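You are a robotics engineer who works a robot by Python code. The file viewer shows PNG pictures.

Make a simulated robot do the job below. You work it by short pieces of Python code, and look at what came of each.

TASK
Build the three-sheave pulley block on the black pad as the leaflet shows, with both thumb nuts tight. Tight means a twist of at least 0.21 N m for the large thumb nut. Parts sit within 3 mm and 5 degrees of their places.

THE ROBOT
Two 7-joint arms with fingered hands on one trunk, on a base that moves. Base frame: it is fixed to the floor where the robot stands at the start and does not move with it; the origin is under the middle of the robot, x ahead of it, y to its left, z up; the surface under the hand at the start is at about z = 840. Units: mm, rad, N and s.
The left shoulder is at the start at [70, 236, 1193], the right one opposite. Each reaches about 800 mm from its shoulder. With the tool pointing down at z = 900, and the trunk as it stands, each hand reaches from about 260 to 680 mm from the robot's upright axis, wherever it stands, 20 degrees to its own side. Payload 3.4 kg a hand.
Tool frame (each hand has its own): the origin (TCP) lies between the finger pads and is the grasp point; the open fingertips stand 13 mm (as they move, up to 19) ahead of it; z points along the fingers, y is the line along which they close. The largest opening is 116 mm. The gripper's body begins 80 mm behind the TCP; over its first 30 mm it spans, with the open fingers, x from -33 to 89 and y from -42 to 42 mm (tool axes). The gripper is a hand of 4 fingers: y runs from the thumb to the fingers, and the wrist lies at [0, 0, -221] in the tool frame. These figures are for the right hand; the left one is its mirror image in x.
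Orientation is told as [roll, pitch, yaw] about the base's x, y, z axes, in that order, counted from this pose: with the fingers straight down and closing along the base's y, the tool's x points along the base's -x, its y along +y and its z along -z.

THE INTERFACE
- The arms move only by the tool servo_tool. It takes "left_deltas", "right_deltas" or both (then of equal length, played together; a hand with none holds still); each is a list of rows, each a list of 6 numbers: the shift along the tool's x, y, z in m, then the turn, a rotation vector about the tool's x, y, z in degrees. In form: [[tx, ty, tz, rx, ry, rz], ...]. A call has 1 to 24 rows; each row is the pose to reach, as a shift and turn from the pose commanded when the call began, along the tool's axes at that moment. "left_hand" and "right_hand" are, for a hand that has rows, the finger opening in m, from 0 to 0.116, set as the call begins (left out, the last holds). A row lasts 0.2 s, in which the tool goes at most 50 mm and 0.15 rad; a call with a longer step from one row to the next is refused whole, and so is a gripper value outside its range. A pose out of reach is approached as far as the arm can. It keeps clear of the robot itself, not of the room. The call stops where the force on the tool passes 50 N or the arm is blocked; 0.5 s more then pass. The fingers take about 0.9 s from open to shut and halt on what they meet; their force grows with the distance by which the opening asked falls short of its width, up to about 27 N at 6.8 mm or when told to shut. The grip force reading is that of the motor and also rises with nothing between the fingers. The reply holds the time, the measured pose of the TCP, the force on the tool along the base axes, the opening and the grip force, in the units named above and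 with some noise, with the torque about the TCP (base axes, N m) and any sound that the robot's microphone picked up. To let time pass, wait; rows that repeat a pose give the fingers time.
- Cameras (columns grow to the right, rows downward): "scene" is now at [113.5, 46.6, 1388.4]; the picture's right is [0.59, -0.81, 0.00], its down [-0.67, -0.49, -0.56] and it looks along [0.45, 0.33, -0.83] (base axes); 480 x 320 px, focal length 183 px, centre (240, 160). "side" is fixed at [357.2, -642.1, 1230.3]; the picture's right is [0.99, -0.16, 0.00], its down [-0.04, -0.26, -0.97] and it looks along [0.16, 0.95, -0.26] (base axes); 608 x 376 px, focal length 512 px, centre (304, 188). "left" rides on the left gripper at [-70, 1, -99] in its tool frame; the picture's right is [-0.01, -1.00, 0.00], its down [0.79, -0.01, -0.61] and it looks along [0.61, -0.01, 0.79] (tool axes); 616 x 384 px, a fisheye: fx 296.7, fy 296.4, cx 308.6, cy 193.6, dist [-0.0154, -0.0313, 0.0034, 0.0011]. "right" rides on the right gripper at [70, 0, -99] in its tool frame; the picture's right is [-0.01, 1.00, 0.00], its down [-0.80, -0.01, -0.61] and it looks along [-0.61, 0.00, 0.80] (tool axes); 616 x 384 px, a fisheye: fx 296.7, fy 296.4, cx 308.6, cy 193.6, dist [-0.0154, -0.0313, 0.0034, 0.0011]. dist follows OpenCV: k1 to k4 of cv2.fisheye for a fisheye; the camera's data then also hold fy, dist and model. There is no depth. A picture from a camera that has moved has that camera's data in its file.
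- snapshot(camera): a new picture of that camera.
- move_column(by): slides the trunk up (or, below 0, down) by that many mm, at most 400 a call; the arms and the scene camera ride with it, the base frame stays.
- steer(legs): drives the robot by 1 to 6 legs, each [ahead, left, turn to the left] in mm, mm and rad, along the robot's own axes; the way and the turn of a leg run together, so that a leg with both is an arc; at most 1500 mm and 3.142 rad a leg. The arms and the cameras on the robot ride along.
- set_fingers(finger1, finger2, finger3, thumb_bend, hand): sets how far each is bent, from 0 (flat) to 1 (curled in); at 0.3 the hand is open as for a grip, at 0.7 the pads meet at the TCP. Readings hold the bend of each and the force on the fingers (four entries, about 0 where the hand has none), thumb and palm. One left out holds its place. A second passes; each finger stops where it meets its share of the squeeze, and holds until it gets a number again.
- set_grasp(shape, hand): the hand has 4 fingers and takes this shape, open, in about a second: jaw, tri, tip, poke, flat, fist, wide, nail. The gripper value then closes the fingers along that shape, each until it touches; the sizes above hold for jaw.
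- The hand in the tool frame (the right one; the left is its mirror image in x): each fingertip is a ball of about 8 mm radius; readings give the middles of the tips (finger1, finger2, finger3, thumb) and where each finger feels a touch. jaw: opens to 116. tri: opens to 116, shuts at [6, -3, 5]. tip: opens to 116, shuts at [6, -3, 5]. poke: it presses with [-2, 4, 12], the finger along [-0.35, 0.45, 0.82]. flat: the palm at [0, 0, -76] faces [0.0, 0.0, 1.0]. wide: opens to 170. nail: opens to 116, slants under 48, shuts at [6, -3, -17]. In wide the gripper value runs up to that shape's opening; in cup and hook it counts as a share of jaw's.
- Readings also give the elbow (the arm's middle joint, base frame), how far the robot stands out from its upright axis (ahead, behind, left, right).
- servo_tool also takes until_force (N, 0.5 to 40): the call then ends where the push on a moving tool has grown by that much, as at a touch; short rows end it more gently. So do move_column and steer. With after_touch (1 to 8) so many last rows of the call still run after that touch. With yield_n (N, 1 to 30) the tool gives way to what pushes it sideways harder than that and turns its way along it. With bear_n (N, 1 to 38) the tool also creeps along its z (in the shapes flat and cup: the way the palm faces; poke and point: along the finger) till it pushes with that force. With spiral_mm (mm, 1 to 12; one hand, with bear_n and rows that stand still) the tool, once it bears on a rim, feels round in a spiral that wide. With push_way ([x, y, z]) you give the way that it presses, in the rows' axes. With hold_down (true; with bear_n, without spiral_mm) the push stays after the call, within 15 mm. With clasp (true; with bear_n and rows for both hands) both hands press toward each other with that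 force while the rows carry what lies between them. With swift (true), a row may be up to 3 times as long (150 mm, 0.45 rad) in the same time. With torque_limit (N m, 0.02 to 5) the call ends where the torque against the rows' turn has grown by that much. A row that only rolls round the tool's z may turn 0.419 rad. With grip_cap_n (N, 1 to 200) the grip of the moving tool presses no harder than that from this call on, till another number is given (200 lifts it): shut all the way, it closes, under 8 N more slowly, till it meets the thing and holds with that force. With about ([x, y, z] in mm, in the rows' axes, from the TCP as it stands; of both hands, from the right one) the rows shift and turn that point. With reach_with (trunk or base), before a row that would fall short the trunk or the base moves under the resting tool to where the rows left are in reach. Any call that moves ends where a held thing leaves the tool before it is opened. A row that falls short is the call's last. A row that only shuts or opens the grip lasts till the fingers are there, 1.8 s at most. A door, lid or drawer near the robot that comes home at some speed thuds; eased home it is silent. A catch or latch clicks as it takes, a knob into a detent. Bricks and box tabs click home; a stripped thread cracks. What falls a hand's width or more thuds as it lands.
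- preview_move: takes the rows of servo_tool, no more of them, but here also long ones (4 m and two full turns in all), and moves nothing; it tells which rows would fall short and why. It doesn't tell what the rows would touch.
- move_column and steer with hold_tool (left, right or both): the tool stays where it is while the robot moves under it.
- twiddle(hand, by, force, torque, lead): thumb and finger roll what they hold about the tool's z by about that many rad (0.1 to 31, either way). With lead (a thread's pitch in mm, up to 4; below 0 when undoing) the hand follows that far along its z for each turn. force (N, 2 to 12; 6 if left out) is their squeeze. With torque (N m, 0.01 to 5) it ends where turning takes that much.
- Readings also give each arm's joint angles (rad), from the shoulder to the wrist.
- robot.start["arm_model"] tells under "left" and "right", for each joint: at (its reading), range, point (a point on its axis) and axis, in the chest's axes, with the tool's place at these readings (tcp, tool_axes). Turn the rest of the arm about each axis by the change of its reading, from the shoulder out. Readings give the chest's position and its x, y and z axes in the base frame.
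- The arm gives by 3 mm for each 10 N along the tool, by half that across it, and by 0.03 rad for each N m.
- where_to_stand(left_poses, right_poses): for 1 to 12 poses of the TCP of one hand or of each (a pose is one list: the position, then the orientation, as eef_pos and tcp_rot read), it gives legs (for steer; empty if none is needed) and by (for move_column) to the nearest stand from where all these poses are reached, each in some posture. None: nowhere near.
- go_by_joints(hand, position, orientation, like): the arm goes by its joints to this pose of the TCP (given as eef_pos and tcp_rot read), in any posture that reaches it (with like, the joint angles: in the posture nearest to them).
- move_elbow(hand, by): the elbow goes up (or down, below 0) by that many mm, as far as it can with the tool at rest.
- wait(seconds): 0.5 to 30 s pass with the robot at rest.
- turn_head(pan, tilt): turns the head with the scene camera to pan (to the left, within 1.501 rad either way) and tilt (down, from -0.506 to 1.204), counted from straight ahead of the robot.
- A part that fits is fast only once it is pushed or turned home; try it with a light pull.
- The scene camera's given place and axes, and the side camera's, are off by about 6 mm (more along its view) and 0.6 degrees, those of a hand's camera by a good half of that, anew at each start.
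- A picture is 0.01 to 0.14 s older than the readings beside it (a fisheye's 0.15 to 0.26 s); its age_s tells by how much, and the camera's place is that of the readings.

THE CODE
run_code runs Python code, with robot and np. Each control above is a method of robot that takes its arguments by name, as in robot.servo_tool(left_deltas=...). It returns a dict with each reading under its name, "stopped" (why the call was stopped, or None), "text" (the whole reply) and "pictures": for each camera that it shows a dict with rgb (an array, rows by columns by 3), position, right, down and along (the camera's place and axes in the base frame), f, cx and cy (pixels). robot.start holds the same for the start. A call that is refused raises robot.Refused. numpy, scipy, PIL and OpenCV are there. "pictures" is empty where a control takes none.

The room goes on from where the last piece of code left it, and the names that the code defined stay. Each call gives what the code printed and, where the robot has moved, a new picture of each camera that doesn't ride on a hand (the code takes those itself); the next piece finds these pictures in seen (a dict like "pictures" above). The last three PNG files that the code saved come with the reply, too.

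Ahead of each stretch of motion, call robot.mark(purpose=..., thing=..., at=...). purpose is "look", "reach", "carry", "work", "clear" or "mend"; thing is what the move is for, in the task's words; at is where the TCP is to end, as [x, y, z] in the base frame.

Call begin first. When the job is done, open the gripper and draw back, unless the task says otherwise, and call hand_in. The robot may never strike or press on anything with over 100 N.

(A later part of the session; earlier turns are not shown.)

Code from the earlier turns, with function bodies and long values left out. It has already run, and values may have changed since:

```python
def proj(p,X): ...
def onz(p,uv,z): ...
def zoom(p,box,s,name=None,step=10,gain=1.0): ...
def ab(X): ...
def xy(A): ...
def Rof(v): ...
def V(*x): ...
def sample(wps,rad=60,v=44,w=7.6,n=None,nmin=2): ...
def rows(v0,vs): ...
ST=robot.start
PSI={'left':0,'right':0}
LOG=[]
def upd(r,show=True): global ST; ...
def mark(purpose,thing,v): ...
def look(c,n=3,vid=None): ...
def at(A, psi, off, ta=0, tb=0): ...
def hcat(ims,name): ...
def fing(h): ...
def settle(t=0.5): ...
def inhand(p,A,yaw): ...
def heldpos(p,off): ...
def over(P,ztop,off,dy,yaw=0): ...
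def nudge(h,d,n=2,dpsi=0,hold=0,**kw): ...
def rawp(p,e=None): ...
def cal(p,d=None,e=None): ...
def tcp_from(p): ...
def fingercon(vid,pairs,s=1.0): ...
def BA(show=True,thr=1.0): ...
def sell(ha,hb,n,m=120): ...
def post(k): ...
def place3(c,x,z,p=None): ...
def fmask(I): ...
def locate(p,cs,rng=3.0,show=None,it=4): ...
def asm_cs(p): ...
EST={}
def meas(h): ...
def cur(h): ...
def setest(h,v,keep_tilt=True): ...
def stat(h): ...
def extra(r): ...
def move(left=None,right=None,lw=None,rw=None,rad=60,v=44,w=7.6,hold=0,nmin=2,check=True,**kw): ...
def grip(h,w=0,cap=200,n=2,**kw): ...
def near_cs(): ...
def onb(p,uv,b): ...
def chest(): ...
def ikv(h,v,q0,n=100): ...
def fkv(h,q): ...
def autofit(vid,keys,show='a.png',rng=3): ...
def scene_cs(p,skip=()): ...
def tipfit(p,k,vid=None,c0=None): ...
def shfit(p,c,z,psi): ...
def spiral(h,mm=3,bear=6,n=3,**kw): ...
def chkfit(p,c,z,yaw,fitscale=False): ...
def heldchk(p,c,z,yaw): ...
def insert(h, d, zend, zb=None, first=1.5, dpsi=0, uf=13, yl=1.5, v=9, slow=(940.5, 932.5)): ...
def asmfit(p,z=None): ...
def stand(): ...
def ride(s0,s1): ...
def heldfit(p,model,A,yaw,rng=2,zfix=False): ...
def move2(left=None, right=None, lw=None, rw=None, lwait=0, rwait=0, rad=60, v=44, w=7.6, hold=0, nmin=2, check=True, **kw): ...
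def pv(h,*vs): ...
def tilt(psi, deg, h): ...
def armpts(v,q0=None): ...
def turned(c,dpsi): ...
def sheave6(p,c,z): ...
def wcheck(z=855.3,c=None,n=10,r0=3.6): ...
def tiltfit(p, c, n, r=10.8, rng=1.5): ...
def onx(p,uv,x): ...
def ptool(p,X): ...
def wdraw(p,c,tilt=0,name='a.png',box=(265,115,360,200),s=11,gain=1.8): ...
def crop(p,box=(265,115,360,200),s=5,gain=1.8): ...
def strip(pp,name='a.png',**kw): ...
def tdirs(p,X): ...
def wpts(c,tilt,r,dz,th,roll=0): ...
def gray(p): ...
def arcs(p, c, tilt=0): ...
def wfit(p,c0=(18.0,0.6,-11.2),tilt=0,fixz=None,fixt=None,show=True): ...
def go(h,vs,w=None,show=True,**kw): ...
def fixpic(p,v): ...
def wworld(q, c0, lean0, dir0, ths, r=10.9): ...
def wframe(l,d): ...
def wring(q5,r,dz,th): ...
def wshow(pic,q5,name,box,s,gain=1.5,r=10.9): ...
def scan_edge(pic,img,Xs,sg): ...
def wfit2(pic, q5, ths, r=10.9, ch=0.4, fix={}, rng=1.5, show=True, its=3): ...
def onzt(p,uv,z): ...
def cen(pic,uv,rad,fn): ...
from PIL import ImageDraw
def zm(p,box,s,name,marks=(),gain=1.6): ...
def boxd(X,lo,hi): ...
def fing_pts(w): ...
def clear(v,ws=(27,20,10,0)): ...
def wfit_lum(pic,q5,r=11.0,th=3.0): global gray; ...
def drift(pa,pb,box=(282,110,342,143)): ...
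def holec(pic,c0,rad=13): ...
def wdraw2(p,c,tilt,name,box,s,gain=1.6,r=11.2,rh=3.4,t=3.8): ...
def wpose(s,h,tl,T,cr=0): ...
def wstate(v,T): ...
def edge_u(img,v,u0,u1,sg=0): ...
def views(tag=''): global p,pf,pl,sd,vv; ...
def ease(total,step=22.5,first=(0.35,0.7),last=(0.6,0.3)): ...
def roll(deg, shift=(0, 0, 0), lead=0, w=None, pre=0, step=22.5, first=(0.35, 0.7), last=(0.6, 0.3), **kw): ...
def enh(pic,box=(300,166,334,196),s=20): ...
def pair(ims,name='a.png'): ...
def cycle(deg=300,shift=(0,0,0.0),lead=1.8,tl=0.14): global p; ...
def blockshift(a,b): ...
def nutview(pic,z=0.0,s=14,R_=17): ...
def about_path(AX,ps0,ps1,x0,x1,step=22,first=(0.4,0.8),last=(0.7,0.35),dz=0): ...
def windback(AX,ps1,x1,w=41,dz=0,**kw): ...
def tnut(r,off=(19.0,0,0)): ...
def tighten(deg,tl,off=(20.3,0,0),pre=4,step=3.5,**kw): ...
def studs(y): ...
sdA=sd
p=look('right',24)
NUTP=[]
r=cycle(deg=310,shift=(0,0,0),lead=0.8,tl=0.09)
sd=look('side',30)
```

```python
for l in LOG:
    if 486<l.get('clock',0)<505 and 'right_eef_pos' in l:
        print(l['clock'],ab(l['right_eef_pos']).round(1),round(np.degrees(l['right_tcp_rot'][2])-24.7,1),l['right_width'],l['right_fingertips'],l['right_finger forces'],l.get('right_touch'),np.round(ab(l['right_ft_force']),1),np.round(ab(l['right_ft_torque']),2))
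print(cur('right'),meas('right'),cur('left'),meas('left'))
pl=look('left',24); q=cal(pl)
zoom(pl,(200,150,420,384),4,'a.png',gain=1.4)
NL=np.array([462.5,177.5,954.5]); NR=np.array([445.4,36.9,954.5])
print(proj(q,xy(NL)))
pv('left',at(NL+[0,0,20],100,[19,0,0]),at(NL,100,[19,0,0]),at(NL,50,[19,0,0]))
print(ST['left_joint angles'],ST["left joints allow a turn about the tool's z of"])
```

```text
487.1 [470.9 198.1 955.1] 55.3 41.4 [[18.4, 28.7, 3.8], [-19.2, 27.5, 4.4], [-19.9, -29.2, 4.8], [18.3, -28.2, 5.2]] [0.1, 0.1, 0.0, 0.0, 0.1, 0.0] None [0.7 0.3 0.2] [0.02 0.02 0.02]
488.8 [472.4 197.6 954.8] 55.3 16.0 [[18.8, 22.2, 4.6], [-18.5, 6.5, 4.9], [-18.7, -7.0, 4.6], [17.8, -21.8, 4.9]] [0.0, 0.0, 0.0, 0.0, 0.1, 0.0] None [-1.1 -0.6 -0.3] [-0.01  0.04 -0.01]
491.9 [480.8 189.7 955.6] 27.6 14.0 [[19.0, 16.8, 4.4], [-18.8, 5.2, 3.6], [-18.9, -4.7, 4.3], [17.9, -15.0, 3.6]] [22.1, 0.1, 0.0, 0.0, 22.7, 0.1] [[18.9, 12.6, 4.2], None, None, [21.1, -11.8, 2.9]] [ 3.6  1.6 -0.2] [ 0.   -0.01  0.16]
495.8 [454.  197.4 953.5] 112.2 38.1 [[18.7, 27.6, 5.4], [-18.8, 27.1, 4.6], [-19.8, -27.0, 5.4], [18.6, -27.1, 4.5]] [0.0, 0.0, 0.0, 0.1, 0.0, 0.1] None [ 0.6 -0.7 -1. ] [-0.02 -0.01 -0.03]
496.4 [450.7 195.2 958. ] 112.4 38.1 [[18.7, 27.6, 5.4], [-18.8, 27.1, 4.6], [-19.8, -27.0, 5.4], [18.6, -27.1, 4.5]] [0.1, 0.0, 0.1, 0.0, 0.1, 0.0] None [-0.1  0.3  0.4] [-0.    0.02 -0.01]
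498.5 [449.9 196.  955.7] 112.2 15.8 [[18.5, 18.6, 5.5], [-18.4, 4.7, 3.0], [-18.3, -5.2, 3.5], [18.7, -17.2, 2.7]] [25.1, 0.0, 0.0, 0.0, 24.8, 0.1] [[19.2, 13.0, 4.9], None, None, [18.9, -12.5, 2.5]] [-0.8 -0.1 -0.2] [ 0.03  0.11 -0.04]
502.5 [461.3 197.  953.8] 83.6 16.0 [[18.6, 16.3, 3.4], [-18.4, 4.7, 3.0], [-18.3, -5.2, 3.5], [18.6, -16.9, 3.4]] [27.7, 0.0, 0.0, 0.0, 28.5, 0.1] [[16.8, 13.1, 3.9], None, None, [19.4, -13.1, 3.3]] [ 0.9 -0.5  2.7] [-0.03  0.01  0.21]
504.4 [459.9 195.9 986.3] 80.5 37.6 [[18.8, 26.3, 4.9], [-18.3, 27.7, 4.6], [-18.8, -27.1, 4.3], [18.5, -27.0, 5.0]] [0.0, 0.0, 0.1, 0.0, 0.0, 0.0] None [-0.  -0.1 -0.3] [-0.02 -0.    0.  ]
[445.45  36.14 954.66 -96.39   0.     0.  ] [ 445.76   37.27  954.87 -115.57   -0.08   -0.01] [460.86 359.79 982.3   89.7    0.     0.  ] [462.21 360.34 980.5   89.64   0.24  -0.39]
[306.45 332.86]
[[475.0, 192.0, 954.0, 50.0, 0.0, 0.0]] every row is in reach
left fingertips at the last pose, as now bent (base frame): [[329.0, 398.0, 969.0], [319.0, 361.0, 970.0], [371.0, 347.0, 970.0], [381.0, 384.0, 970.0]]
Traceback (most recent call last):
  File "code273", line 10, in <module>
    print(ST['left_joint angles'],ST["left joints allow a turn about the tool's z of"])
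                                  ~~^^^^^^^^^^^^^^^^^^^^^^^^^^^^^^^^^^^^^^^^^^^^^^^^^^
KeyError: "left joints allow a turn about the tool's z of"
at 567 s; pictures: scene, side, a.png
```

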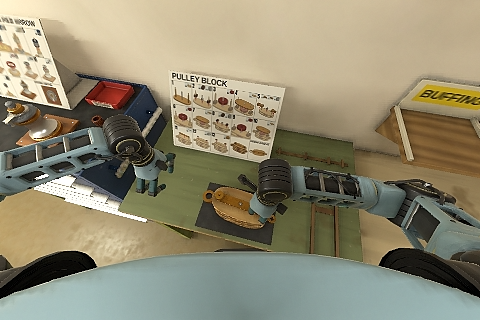

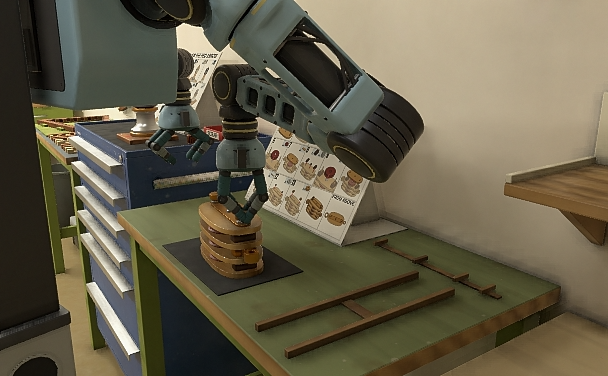

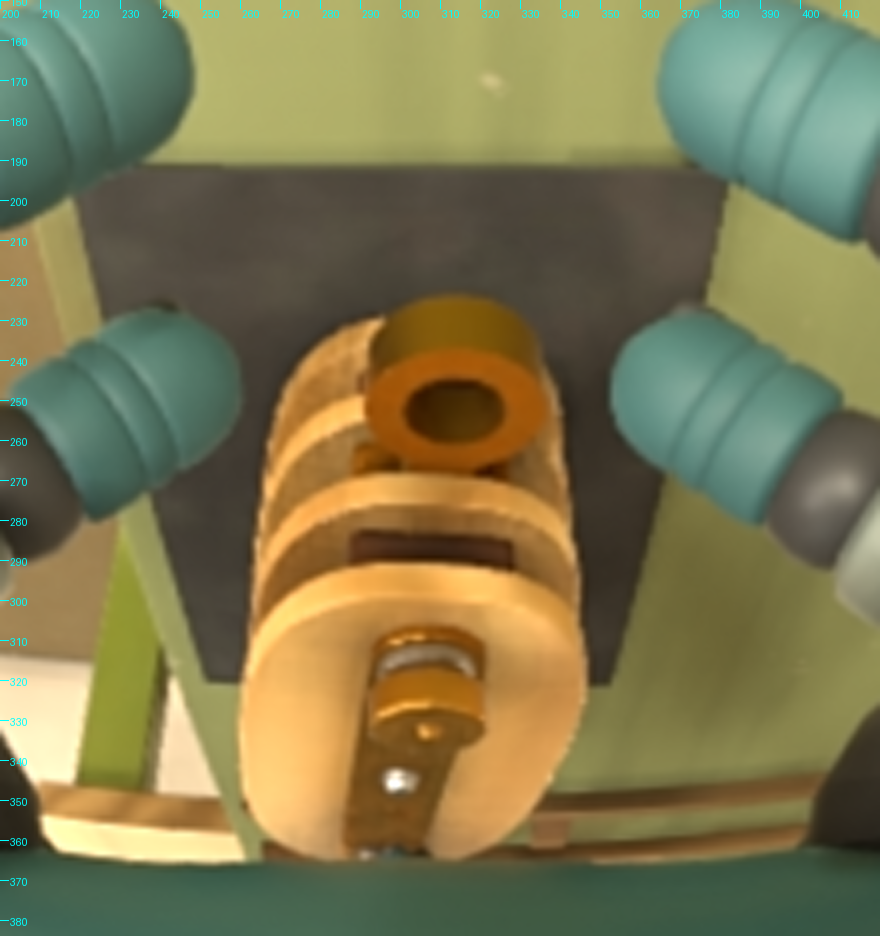

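```python
EST['right']=V(445.65,37.0,954.8,-115.6); PSI['right']=-115.6
EST['left']=V(461.5,360.1,981.3,89.65)
NR=np.array([445.5,37.0,954.3]); NL=np.array([462.5,177.5,954.3])
OFF={'right':np.array([-19.0,0,0]),'left':np.array([19.0,0,0])}
c_=cur('right'); ps0=c_[3]; ps1=116; tot=ps1-ps0
an=ease(tot-12,22.5,(0.4,0.8),(0.7,))
vr=[c_]+[V(*c_[:3],ps0+a) for a in an]
for a,f in ((tot-4,0.3),(tot,0.75),(tot,1.0)):
    e=at(NR,ps0+a,OFF['right']); vr.append(V(*(c_[:3]+(e[:3]-c_[:3])*f),ps0+a))
hl=at(NL+[0,0,23],100,OFF['left'])
nw=5
vl=[cur('left')]*nw+list(sample([cur('left'),hl],n=len(vr)-nw))
print(len(vr),len(vl),vr[-1],hl)
a=dict(right_deltas=rows(cur('right'),vr),left_deltas=rows(cur('left'),vl))
t=robot.preview_move(**a)['text']; print(t)
assert 'fall short' not in t
mark('reach','thumb nut',hl)
upd(robot.set_grasp(shape='tip',hand='left'))
r=upd(robot.servo_tool(**a,right_hand=0.041,left_hand=0.041,grip_cap_n=200))
print(r['stopped'])
if not r['stopped']:
    EST['right']=np.array(vr[-1]); EST['left']=np.array(hl); PSI['right']=ps1; PSI['left']=100
stat('right'); stat('left'); fing('right'); fing('left'); extra(r)
p=look('right',24); pl=look('left',24); sd=look('side',20)
zoom(p,(220,100,400,280),5,'a.png',gain=1.4); zoom(pl,(220,100,400,280),5,'b.png',gain=1.2)
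```

```text
15 15 [453.83  19.92 954.3  116.     0.     0.  ] [459.2  196.21 977.3  100.     0.     0.  ]
right hand would fall short: row 10, 11, 12, 13, 14, 15 (row 10: joint 6, 7 at its end (1 is at the shoulder); short by 2.0 mm and 1.92 rad; another posture of the arm reaches the last pose; with reach_with the robot looks for a place from which the rows are in reach)
left fingertips at the last pose, as now bent (base frame): [[301.0, 370.0, 993.0], [322.0, 339.0, 994.0], [367.0, 369.0, 993.0], [345.0, 401.0, 993.0]]
right fingertips at the last pose, as now bent (base frame): [[416.0, 193.0, 950.0], [385.0, 215.0, 949.0], [388.0, 219.0, 953.0], [421.0, 198.0, 950.0]]
Traceback (most recent call last):
  File "code274", line 16, in <module>
    assert 'fall short' not in t
           ^^^^^^^^^^^^^^^^^^^^^
AssertionError
at 567 s; pictures: scene, side
```

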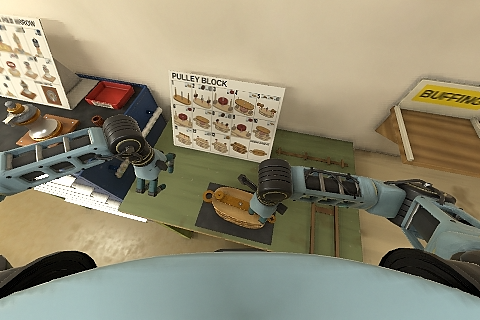

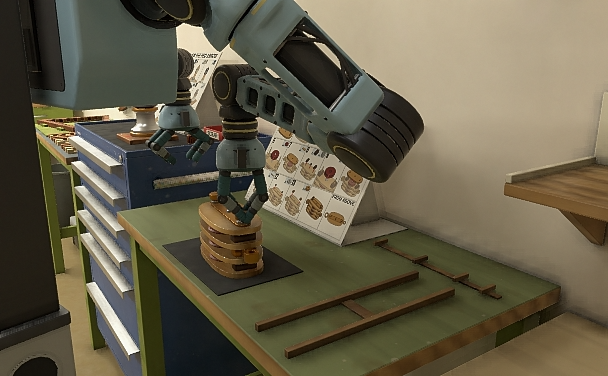

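```python
def rowsu(c,vs):
    R_=np.array(rows(c,vs),float)
    for i,v in enumerate(vs):
        if abs(v[3]-c[3])>170: R_[i,3:]=[0,0,-(v[3]-c[3])]
    return R_.tolist()
a=dict(right_deltas=rowsu(cur('right'),vr),left_deltas=rowsu(cur('left'),vl))
print(np.round(np.array(a['right_deltas'])*[1000,1000,1000,1,1,1],1))
t=robot.preview_move(**a)['text']; print(t)
assert 'fall short' not in t
mark('reach','thumb nut',hl)
upd(robot.set_grasp(shape='tip',hand='left'))
r=upd(robot.servo_tool(**a,right_hand=0.041,left_hand=0.041,grip_cap_n=200))
print(r['stopped'])
if not r['stopped']:
    EST['right']=np.array(vr[-1]); EST['left']=np.array(hl); PSI['right']=ps1; PSI['left']=100
stat('right'); stat('left'); fing('right'); fing('left'); extra(r)
p=look('right',24); pl=look('left',24); sd=look('side',20)
zoom(p,(220,100,400,280),5,'a.png',gain=1.4); zoom(pl,(220,100,400,280),5,'b.png',gain=1.2)
```

```text
[[   0.     0.     0.     0.     0.     0. ]
 [   0.     0.     0.     0.     0.    -8.9]
 [   0.     0.     0.     0.     0.   -26.6]
 [   0.     0.     0.     0.     0.   -48.8]
 [   0.     0.     0.     0.     0.   -71. ]
 [   0.     0.     0.    -0.    -0.   -93.2]
 [   0.     0.     0.    -0.    -0.  -115.3]
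 [   0.     0.     0.    -0.    -0.  -137.5]
 [   0.     0.     0.    -0.    -0.  -159.7]
 [   0.     0.     0.     0.     0.  -181.9]
 [   0.     0.     0.     0.     0.  -204.1]
 [   0.     0.     0.     0.     0.  -219.6]
 [  -3.9    4.2    0.1    0.     0.  -227.6]
 [  -8.9   11.1    0.4    0.     0.  -231.6]
 [ -11.9   14.8    0.5    0.     0.  -231.6]]
every row is in reach
left fingertips at the last pose, as now bent (base frame): [[301.0, 370.0, 993.0], [322.0, 339.0, 994.0], [367.0, 369.0, 993.0], [345.0, 401.0, 993.0]]
right fingertips at the last pose, as now bent (base frame): [[416.0, 193.0, 950.0], [385.0, 215.0, 949.0], [388.0, 219.0, 953.0], [421.0, 198.0, 950.0]]
None
right t 572.9 [451.1, 18.1, 954.1, 116.5, -0.1, 0.5] F [-0.7 -0.   0.3] T [ 0.03  0.02 -0.01] w 41.4 g 0.0 stop None
left t 572.9 [459.7, 195.7, 976.6, 100.0, -0.2, -0.2] F [-0.3  0.5 -0.7] T [-0.02  0.02 -0.02] w 40.2 g 0.0 stop None
  tip tips [[18.9, 28.9, 4.1], [-18.6, 29.3, 5.1], [-19.5, -29.2, 4.3], [19.2, -29.2, 4.8]] bend [0.56, 0.56, 0.56, 0.56] ff [0.1, 0.0, 0.0, 0.0, 0.0, 0.1] []
  tip tips [[-19.4, 27.0, 4.1], [19.4, 28.6, 5.0], [19.5, -28.3, 3.5], [-17.4, -27.9, 5.3]] bend [0.56, 0.56, 0.56, 0.56] ff [0.1, 0.1, 0.0, 0.0, 0.0, 0.0] []
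at 573 s; pictures: scene, side, a.png, b.png
```

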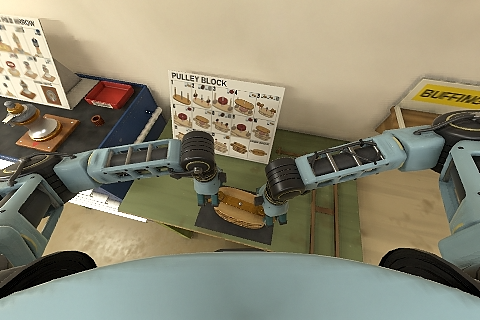

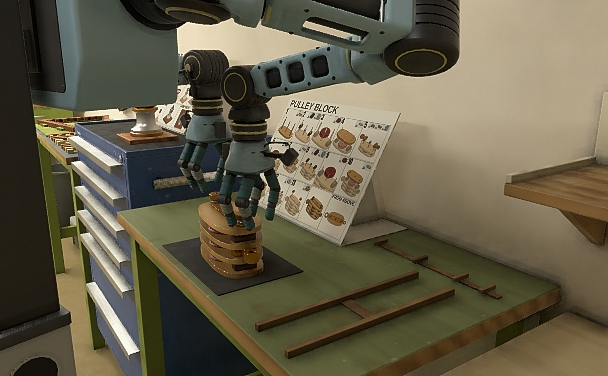

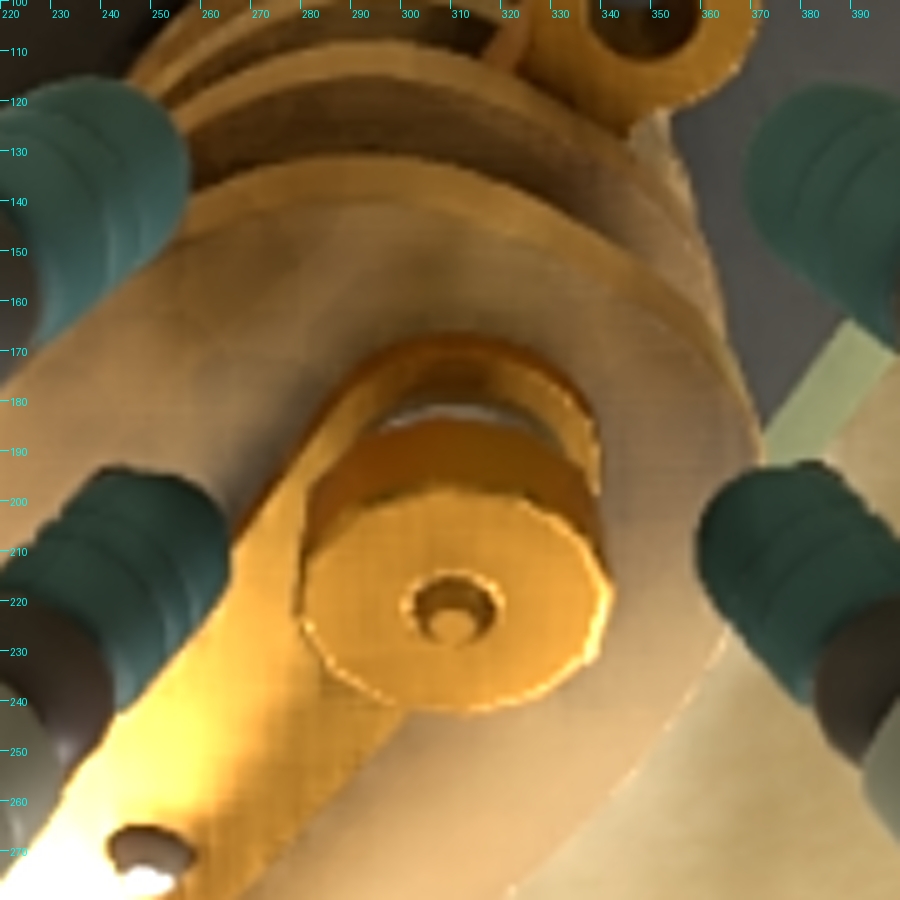

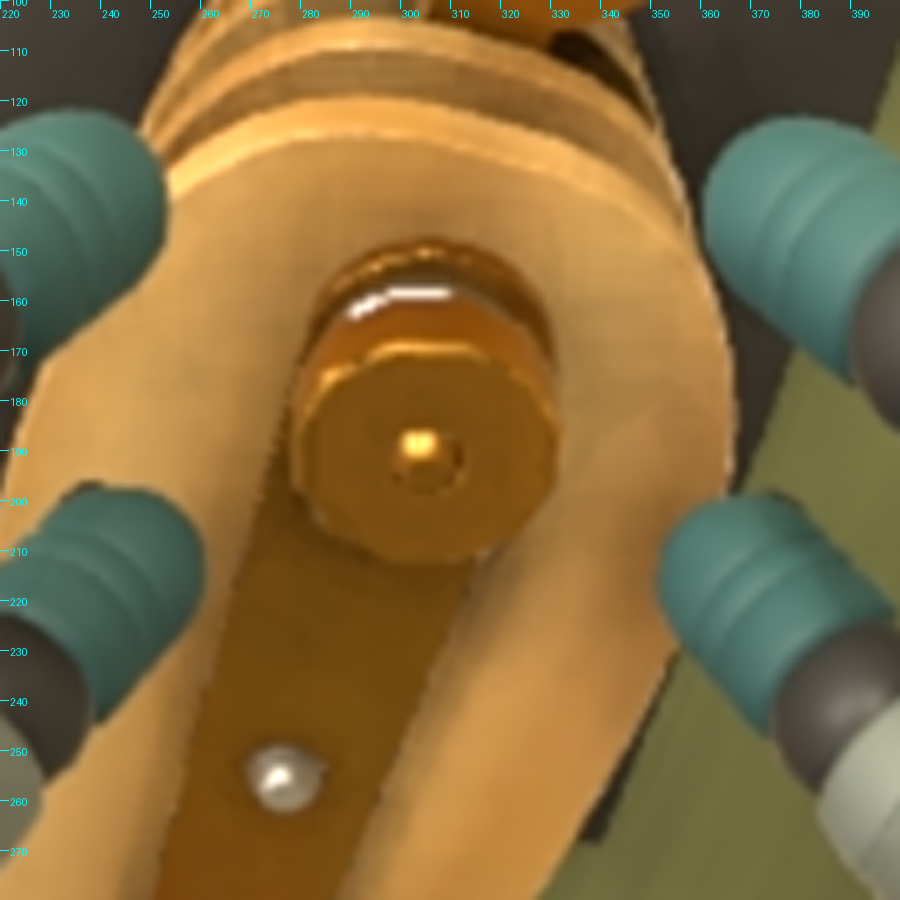

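```python
def tool2px(q,X):
    P,R=tcp_from(q); return proj(q,P+R@np.asarray(X,float))
for h,pp,uv in (('right',p,(310.8,220.6)),('left',pl,(304.8,190.8))):
    q=cal(pp); m=meas(h); P,R=tcp_from(pp)
    print(h,'tcp',ab(P).round(1),m.round(1))
    tips=np.array(ST[h+'_fingertips'])
    for qq,nm in ((q,'cal'),(pp,'raw')):
        print(' ',nm,'balls',[tool2px(qq,t).round(1).tolist() for t in tips])
        print(' ',nm,'nut tool',onzt(qq,uv,m[2]-954.8).round(2),'bench',ab(onz(qq,uv,954.8)).round(1))
        # size
    e1,e2={'right':((279.7,219.5),(342.5,219)),'left':((278.3,190),(331.8,190))}[h]
    for z in (953,955,957): print('   z',z,np.linalg.norm(onz(q,e1,z)-onz(q,e2,z)).round(2))
def circles(pp,h,name):
    q=cal(pp); im=zoom(pp,(220,100,400,280),5,gain=1.4); d=ImageDraw.Draw(im)
    for t in ST[h+'_fingertips']:
        c=tool2px(q,t); P,R=tcp_from(q); dist=np.linalg.norm(P+R@np.array(t)-q['position']); rr=8/dist*297*5
        u,v=(c[0]-220+0.5)*5,(c[1]-100+0.5)*5; d.ellipse([u-rr,v-rr,u+rr,v+rr],outline=(255,0,255))
    im.save(name)
circles(p,'right','a.png'); circles(pl,'left','b.png')
```

```text
right tcp [451.1  17.8 954.2] [451.1  18.1 954.1 116.5  -0.1   0.5]
  cal balls [[389.2, 136.6], [378.1, 210.3], [249.1, 213.6], [236.5, 136.1]]
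  cal nut tool [-19.12  -1.2   -0.72] bench [443.5  35.7 954.8]
  raw balls [[383.4, 137.6], [373.2, 208.9], [248.1, 212.3], [236.3, 137.3]]
  raw nut tool [-20.2    0.07  -0.72] bench [441.9  36.1 954.8]
   z 953 27.73
   z 955 27.16
   z 957 26.58
left tcp [460.7 196.7 976.4] [459.7 195.7 976.6 100.   -0.2  -0.2]
  cal balls [[237.6, 141.2], [245.1, 216.0], [369.1, 219.4], [379.4, 145.7]]
  cal nut tool [17.09  1.29 21.77] bench [462.3 179.7 954.8]
  raw balls [[241.0, 135.7], [247.8, 209.7], [369.6, 212.9], [379.6, 140.2]]
  raw nut tool [20.66  2.05 21.77] bench [462.1 176.  954.8]
   z 953 26.8
   z 955 26.35
   z 957 25.9
at 573 s; pictures: a.png, b.png
```

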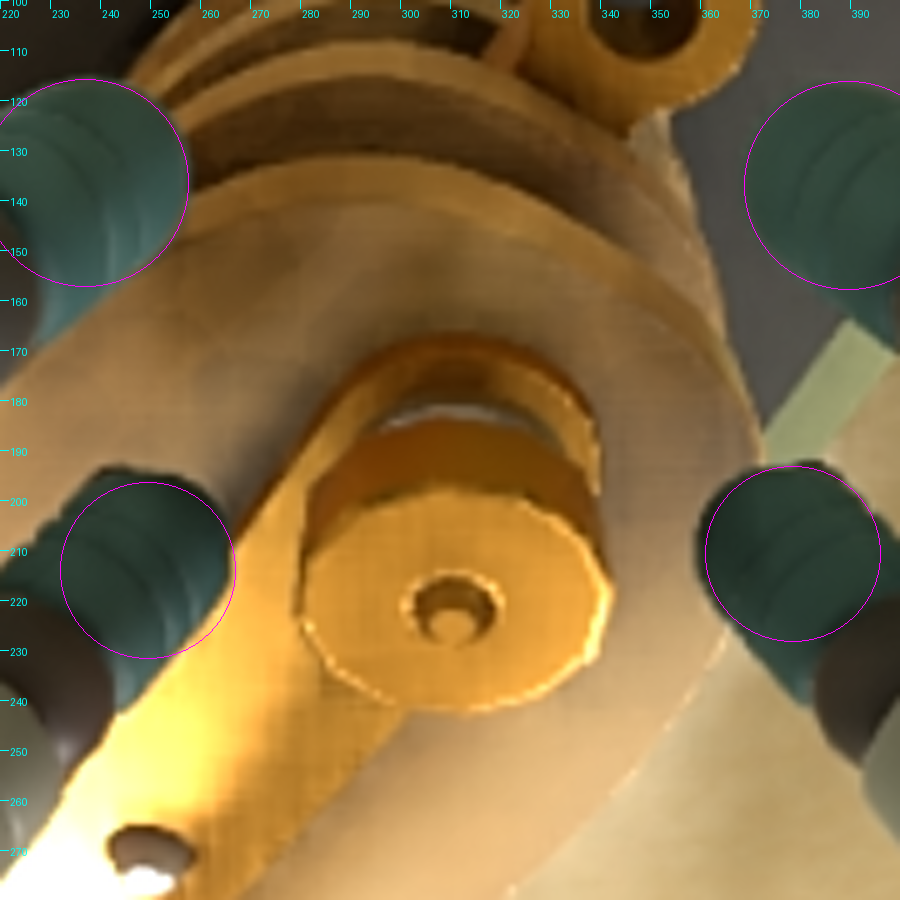

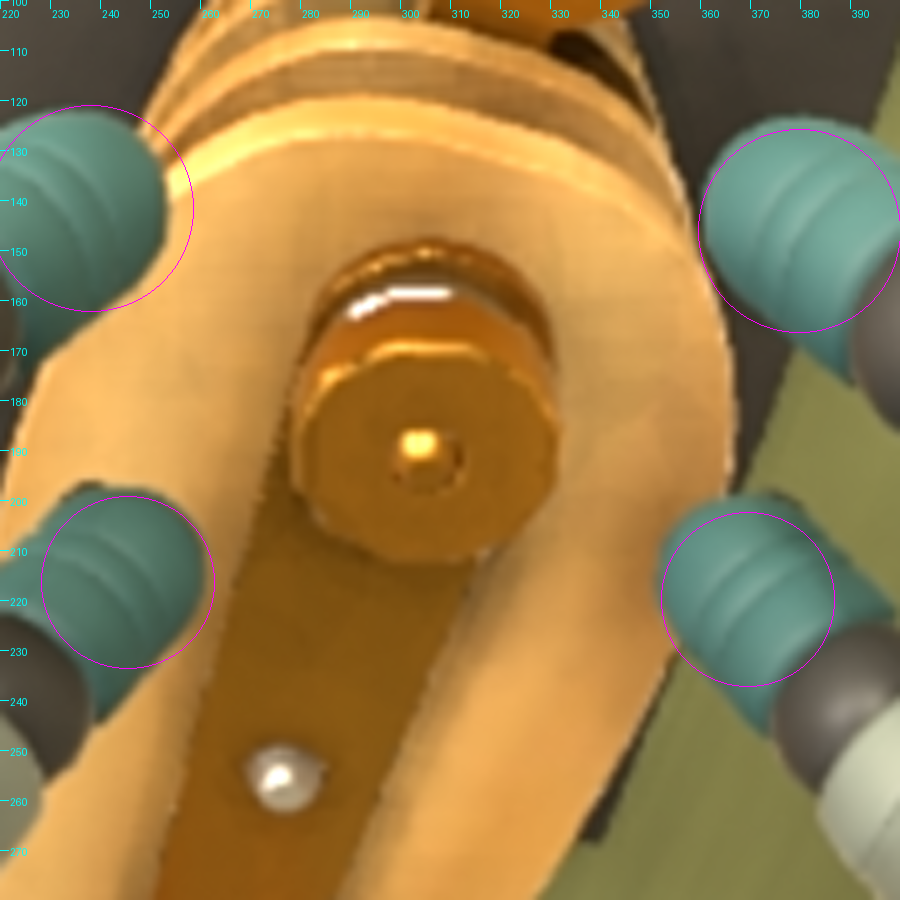

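```python
c0=cur('left'); d=np.r_[ab(Rof(c0)@np.array([0,0.9,22.2])),0,0,0]; tgt=c0+d
mark('reach','thumb nut',tgt)
r=go('left',[c0+d*f for f in (0.2,0.55,0.85,1.0)])
pl=look('left',24); p=look('right',16)
circles(pl,'left','b.png'); circles(p,'right','a.png'); fing('left'); print(meas('right'))
```

```text
left t 574.0 [457.6, 196.0, 955.5, 100.0, -0.2, -0.2] F [ 0.7  0.2 -0.2] T [-0.01 -0.02 -0.01] w 40.5 g 0.1 stop None
  tip tips [[-19.4, 27.0, 4.1], [19.4, 28.6, 5.0], [19.5, -28.3, 3.5], [-17.4, -27.9, 5.3]] bend [0.56, 0.56, 0.56, 0.56] ff [0.0, 0.0, 0.0, 0.0, 0.0, 0.0] []
[451.06  18.09 954.05 116.41  -0.1    0.4 ]
at 574 s; pictures: scene, side, b.png, a.png
```

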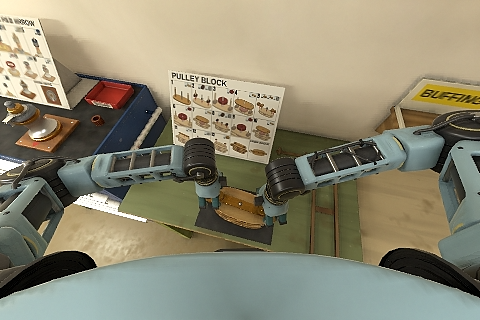

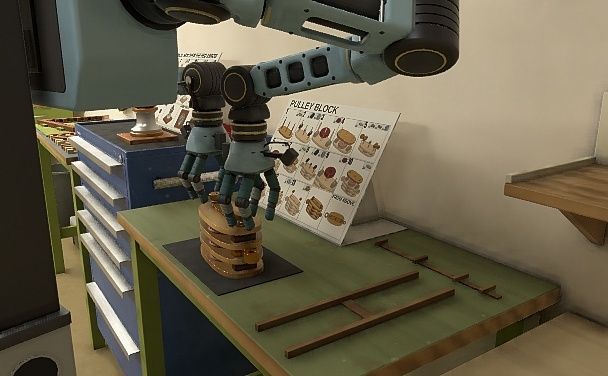

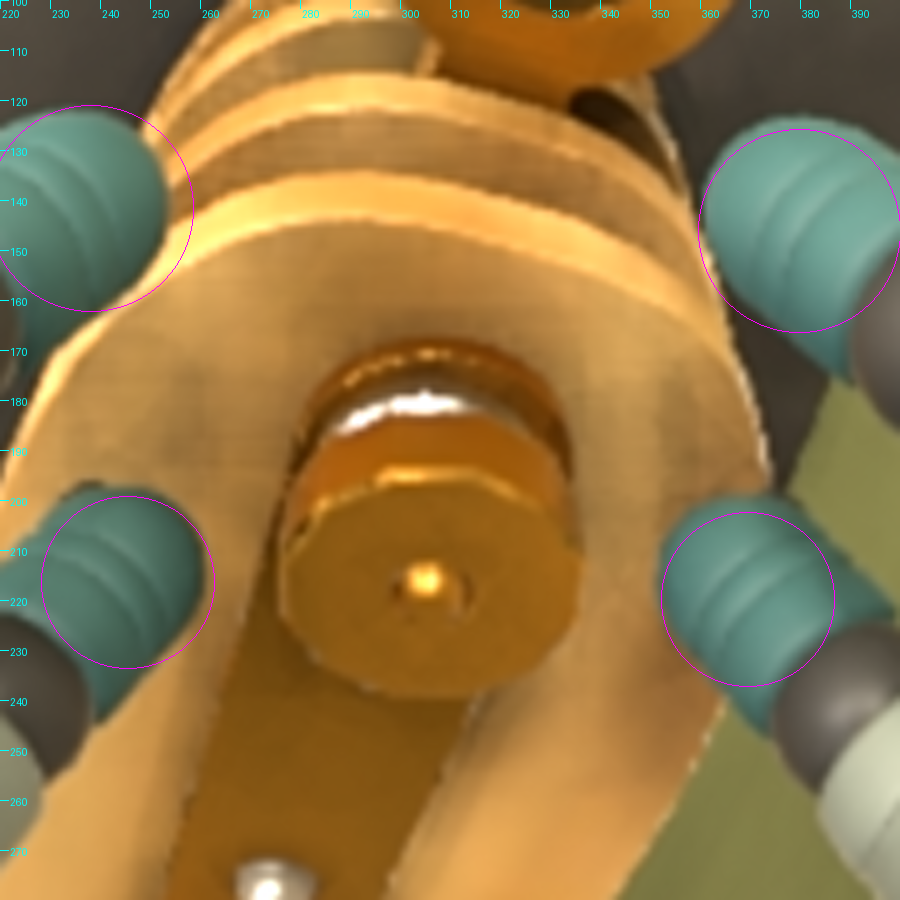

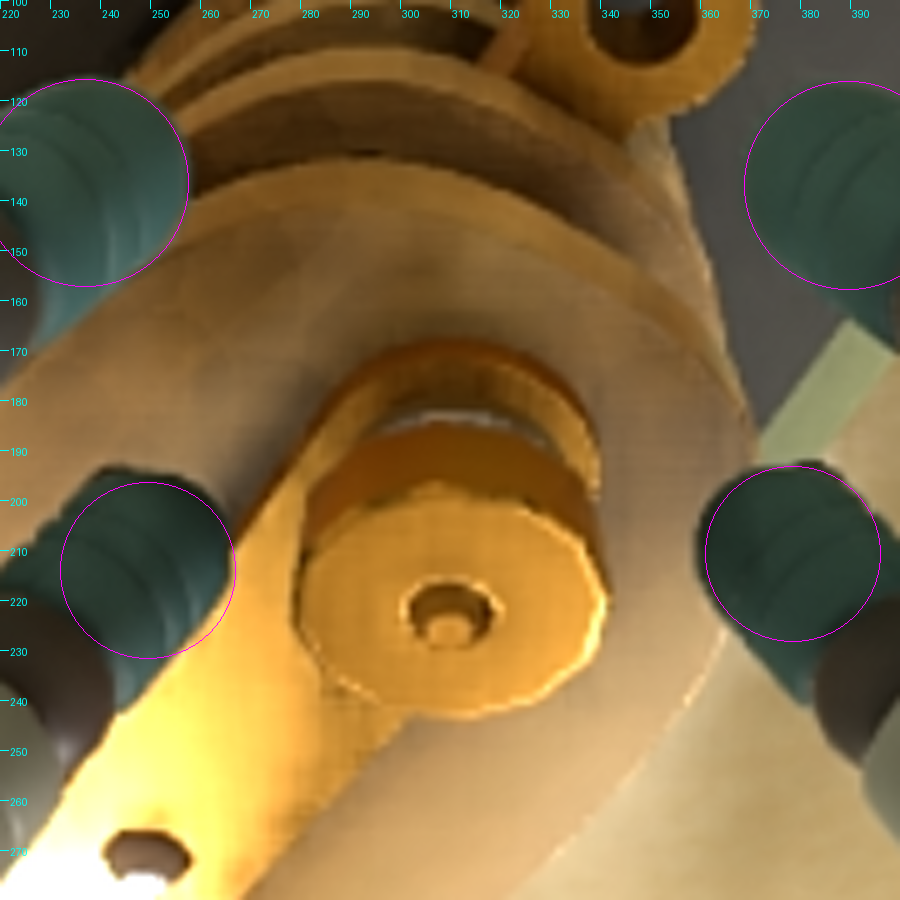

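```python
def go2(vl=None,vr=None,lw=None,rw=None,**kw):
    a={}
    if vl is not None: a['left_deltas']=rowsu(cur('left'),vl)
    if vr is not None: a['right_deltas']=rowsu(cur('right'),vr)
    if lw is not None: a['left_hand']=lw/1000
    if rw is not None: a['right_hand']=rw/1000
    r=upd(robot.servo_tool(**a,**kw))
    if r['stopped']: print('STOPPED',r['stopped'])
    else:
        for h,vs in (('left',vl),('right',vr)):
            if vs is not None: EST[h]=np.array(vs[-1],float); PSI[h]=vs[-1][3]
    for h in ('left','right'): stat(h); fing(h)
    extra(r); return r
def tsh(h,d): 
    c=cur(h); return c+np.r_[ab(Rof(c)@np.array(d,float)),0,0,0]
tl_=tsh('left',(-1.6,0,0.9)); tr_=tsh('right',(-1.1,-0.8,0))
mark('reach','thumb nut',tr_)
sdC=look('side',30)
r=go2([tl_]*8,[tr_]*8,lw=0,rw=0,grip_cap_n=200)
pl=look('left',24); p=look('right',24); sd=look('side',30)
circles(pl,'left','b.png'); circles(p,'right','a.png'); print(blockshift(sdC,sd))
```

```text
left t 576.1 [457.4, 196.4, 954.6, 99.8, -0.2, -0.2] F [-0.3  0.1 -0.3] T [ 0.04 -0.01 -0.09] w 9.6 g 26.6 stop None
  tip tips [[-19.4, 7.8, 2.3], [19.2, 16.1, 3.7], [18.6, -18.4, 4.3], [-17.8, -2.3, 2.2]] bend [0.71, 0.64, 0.63, 0.75] ff [0.0, 23.3, 23.1, 0.0, 0.0, 0.0] [('left_touch', [None, [19.1, 13.2, 3.5], [17.0, -14.7, 4.7], None])]
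right t 576.1 [453.2, 19.9, 954.0, 116.3, -0.2, 0.4] F [-0.  -0.1  0.2] T [-0.02 -0.   -0.01] w 2.4 g 21.9 stop None
  tip tips [[19.4, 8.0, 4.8], [-19.6, 19.7, 4.6], [-18.6, -21.5, 4.2], [19.3, -5.1, 4.7]] bend [0.7, 0.62, 0.61, 0.7] ff [0.0, 2.2, 2.4, 0.1, 0.0, 0.1] [('right_touch', [None, [-16.4, 13.9, 5.0], [-19.2, -15.0, 5.2], None])]
[('left end', 0.896, [0.550000011920929, -0.029999999329447746]), ('right end', 0.919, [1.159999966621399, -0.009999999776482582])]
at 590 s; pictures: scene, side, b.png, a.png
```

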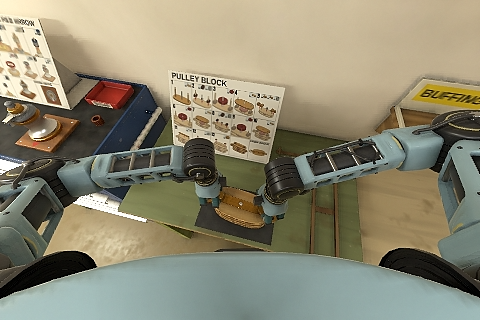

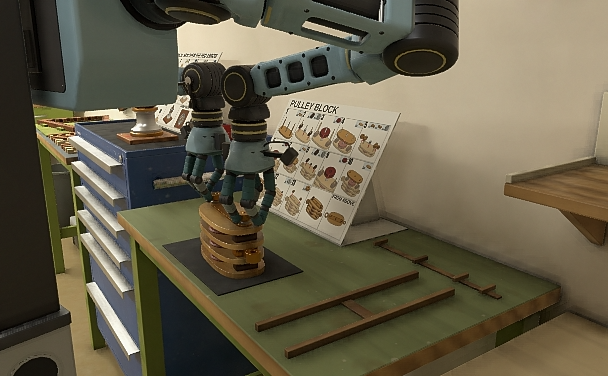

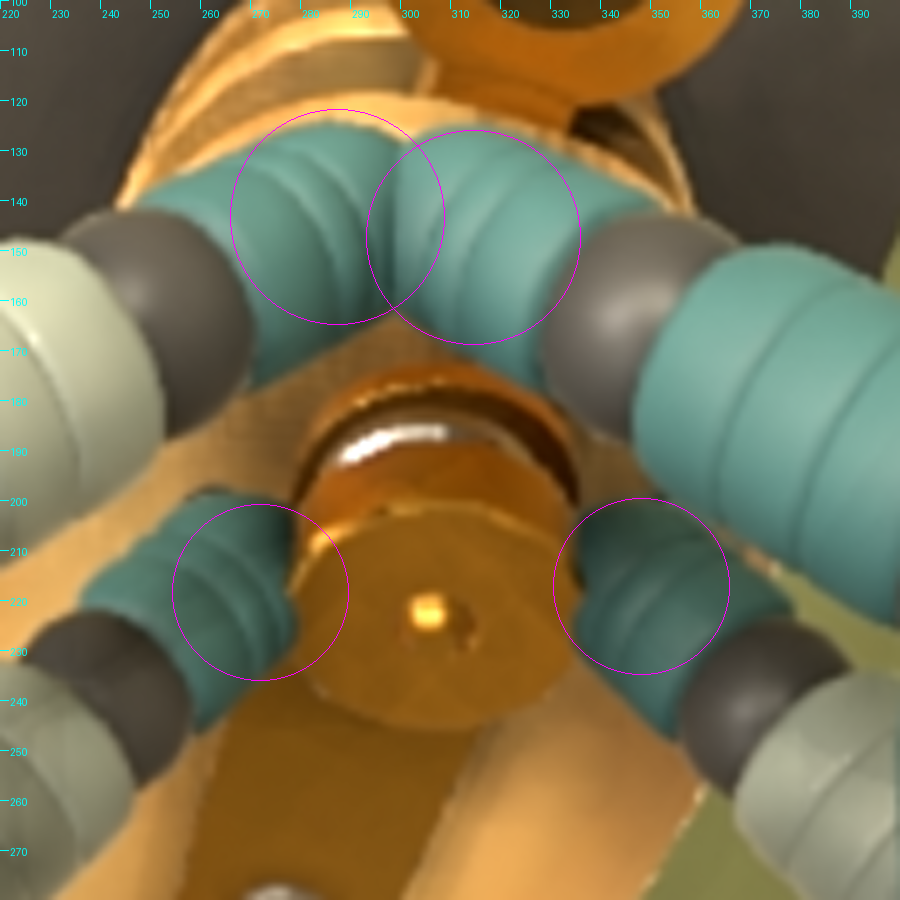

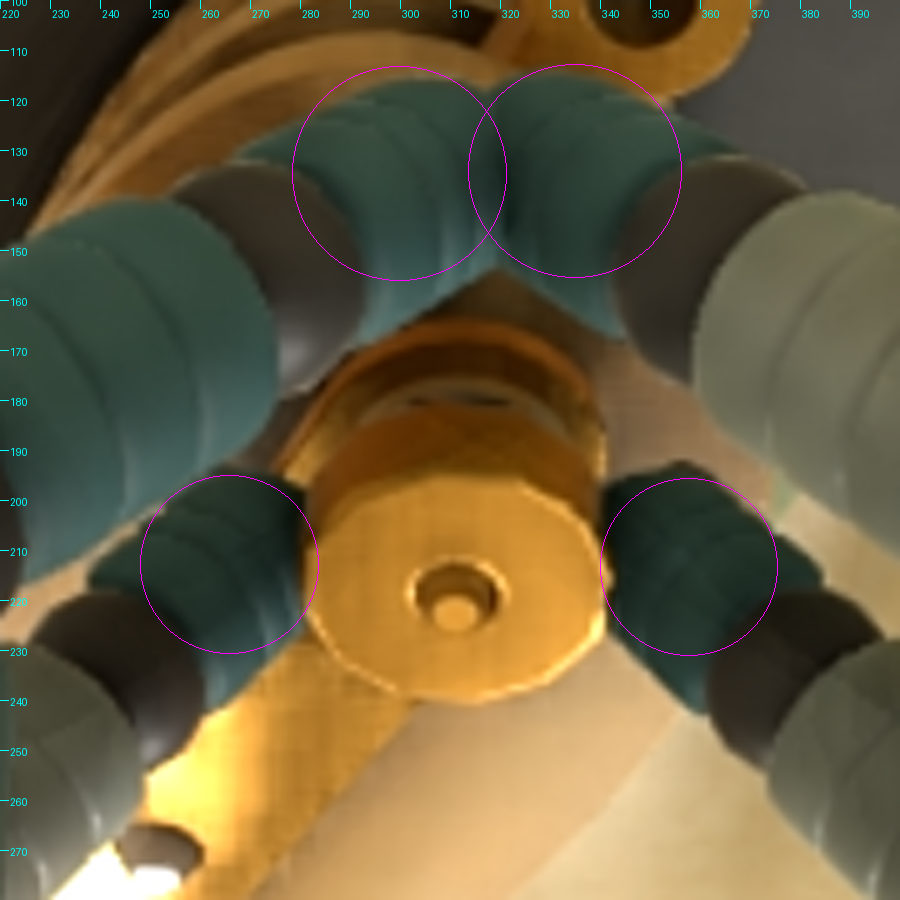

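```python
r=settle(0.5)
for h in ('left','right'): stat(h); fing(h)
p=look('right',6); circles(p,'right','a.png')
```

```text
left t 592.6 [457.9, 195.8, 954.3, 99.7, -0.1, -0.3] F [-1.  -3.3 -1.2] T [ 0.02  0.01 -0.1 ] w 9.6 g 26.7 stop None
  tip tips [[-19.4, 7.8, 2.3], [19.2, 16.1, 3.7], [18.6, -18.4, 4.3], [-17.8, -2.1, 1.1]] bend [0.71, 0.64, 0.63, 0.75] ff [0.0, 24.2, 23.4, 0.0, 0.1, 0.1] [('left_touch', [None, [19.7, 13.0, 4.2], [17.7, -13.6, 4.5], None])]
right t 592.6 [452.6, 21.0, 954.1, 116.5, -0.2, 0.5] F [ 0.5  3.2 -1.3] T [-0.01 -0.07  0.01] w 3.6 g 27.0 stop None
  tip tips [[18.7, 6.9, 5.4], [-18.8, 15.5, 4.0], [-19.1, -17.9, 4.1], [19.3, -2.7, 4.0]] bend [0.71, 0.64, 0.62, 0.7] ff [0.0, 21.5, 23.8, 0.0, 0.1, 0.0] [('right_touch', [None, [-16.2, 12.8, 4.2], [-16.4, -15.0, 3.6], None])]
at 594 s; pictures: scene, side, a.png
```

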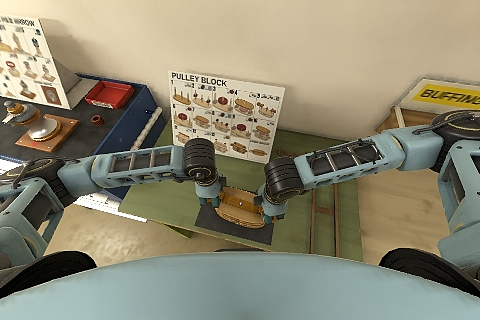

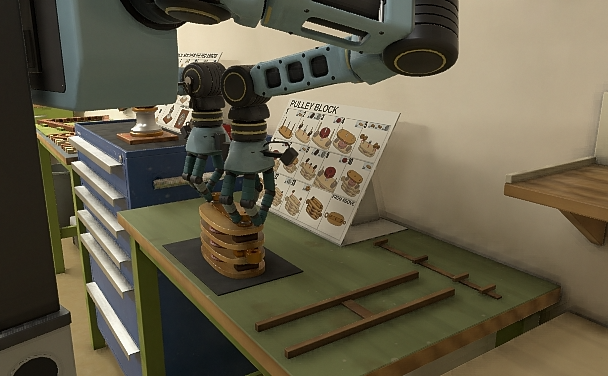

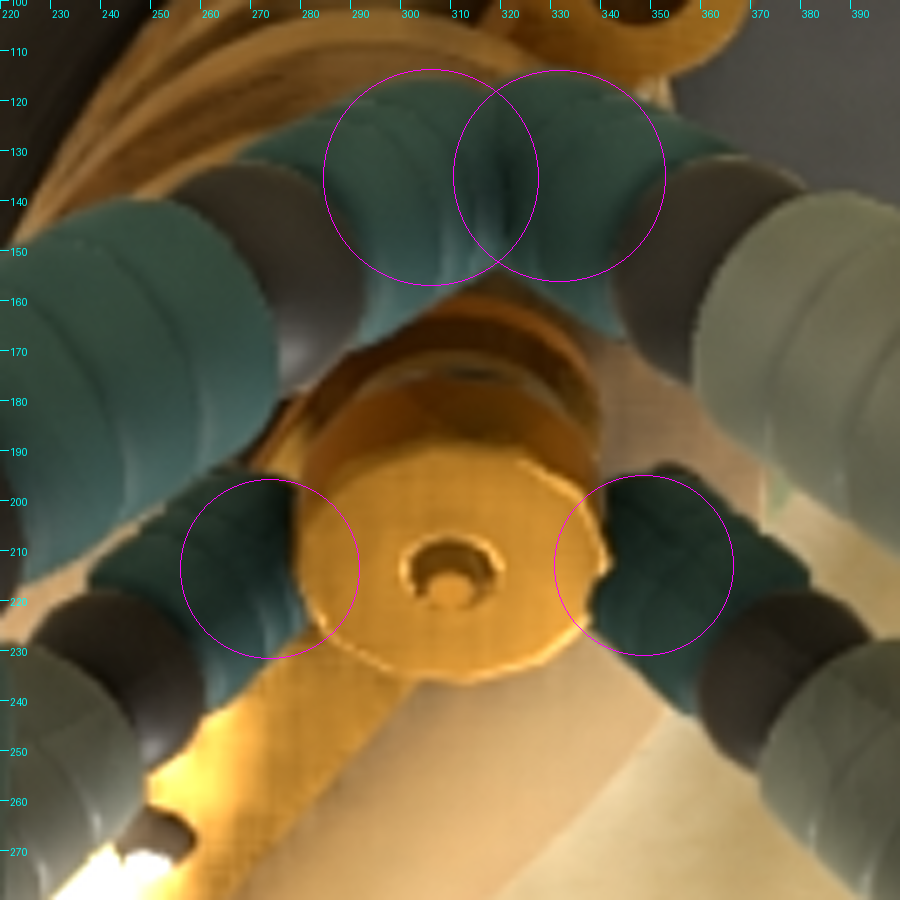

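```python
cl,cr=cur('left'),cur('right')
dl=V(-3.5,7.4,0); dr=V(10.4,7.1,0); dc=V(1.2,-2.4,0)
fr=(0.08,0.25,0.48,0.72,0.9,1.0); fc=(0.4,0.8,1,1,1,1)
mark('mend','pulley block',cr+dr+dc)
r=go2([cl+dl*f for f in fr],[cr+dr*f+dc*g for f,g in zip(fr,fc)])
pl=look('left',1); p=look('right',1)
circles(pl,'left','b.png'); circles(p,'right','a.png')
```

```text
left t 595.9 [455.8, 202.0, 954.7, 100.1, 0.0, -0.3] F [ 1.8 -7.8 -1.3] T [-0.02 -0.02  0.07] w 9.5 g 27.1 stop None
  tip tips [[-19.4, 7.8, 2.3], [19.2, 16.1, 3.7], [18.6, -18.4, 4.3], [-17.8, -2.1, 1.1]] bend [0.71, 0.64, 0.63, 0.75] ff [0.0, 23.0, 23.9, 0.0, 0.0, 0.0] [('left_touch', [None, [18.4, 11.6, 4.2], [18.5, -13.2, 3.8], None])]
right t 595.9 [463.7, 26.5, 953.6, 116.8, -0.3, 0.5] F [-2.3  4.8  1.1] T [ 0.05 -0.    0.17] w 3.6 g 26.8 stop None
  tip tips [[18.7, 6.9, 5.4], [-18.8, 15.5, 4.0], [-19.1, -17.9, 4.1], [19.3, -2.7, 4.0]] bend [0.71, 0.65, 0.63, 0.7] ff [0.0, 22.2, 24.3, 0.0, 0.0, 0.0] [('right_touch', [None, [-17.7, 11.3, 3.1], [-16.6, -15.6, 4.0], None])]
at 597 s; pictures: scene, side, b.png, a.png
```

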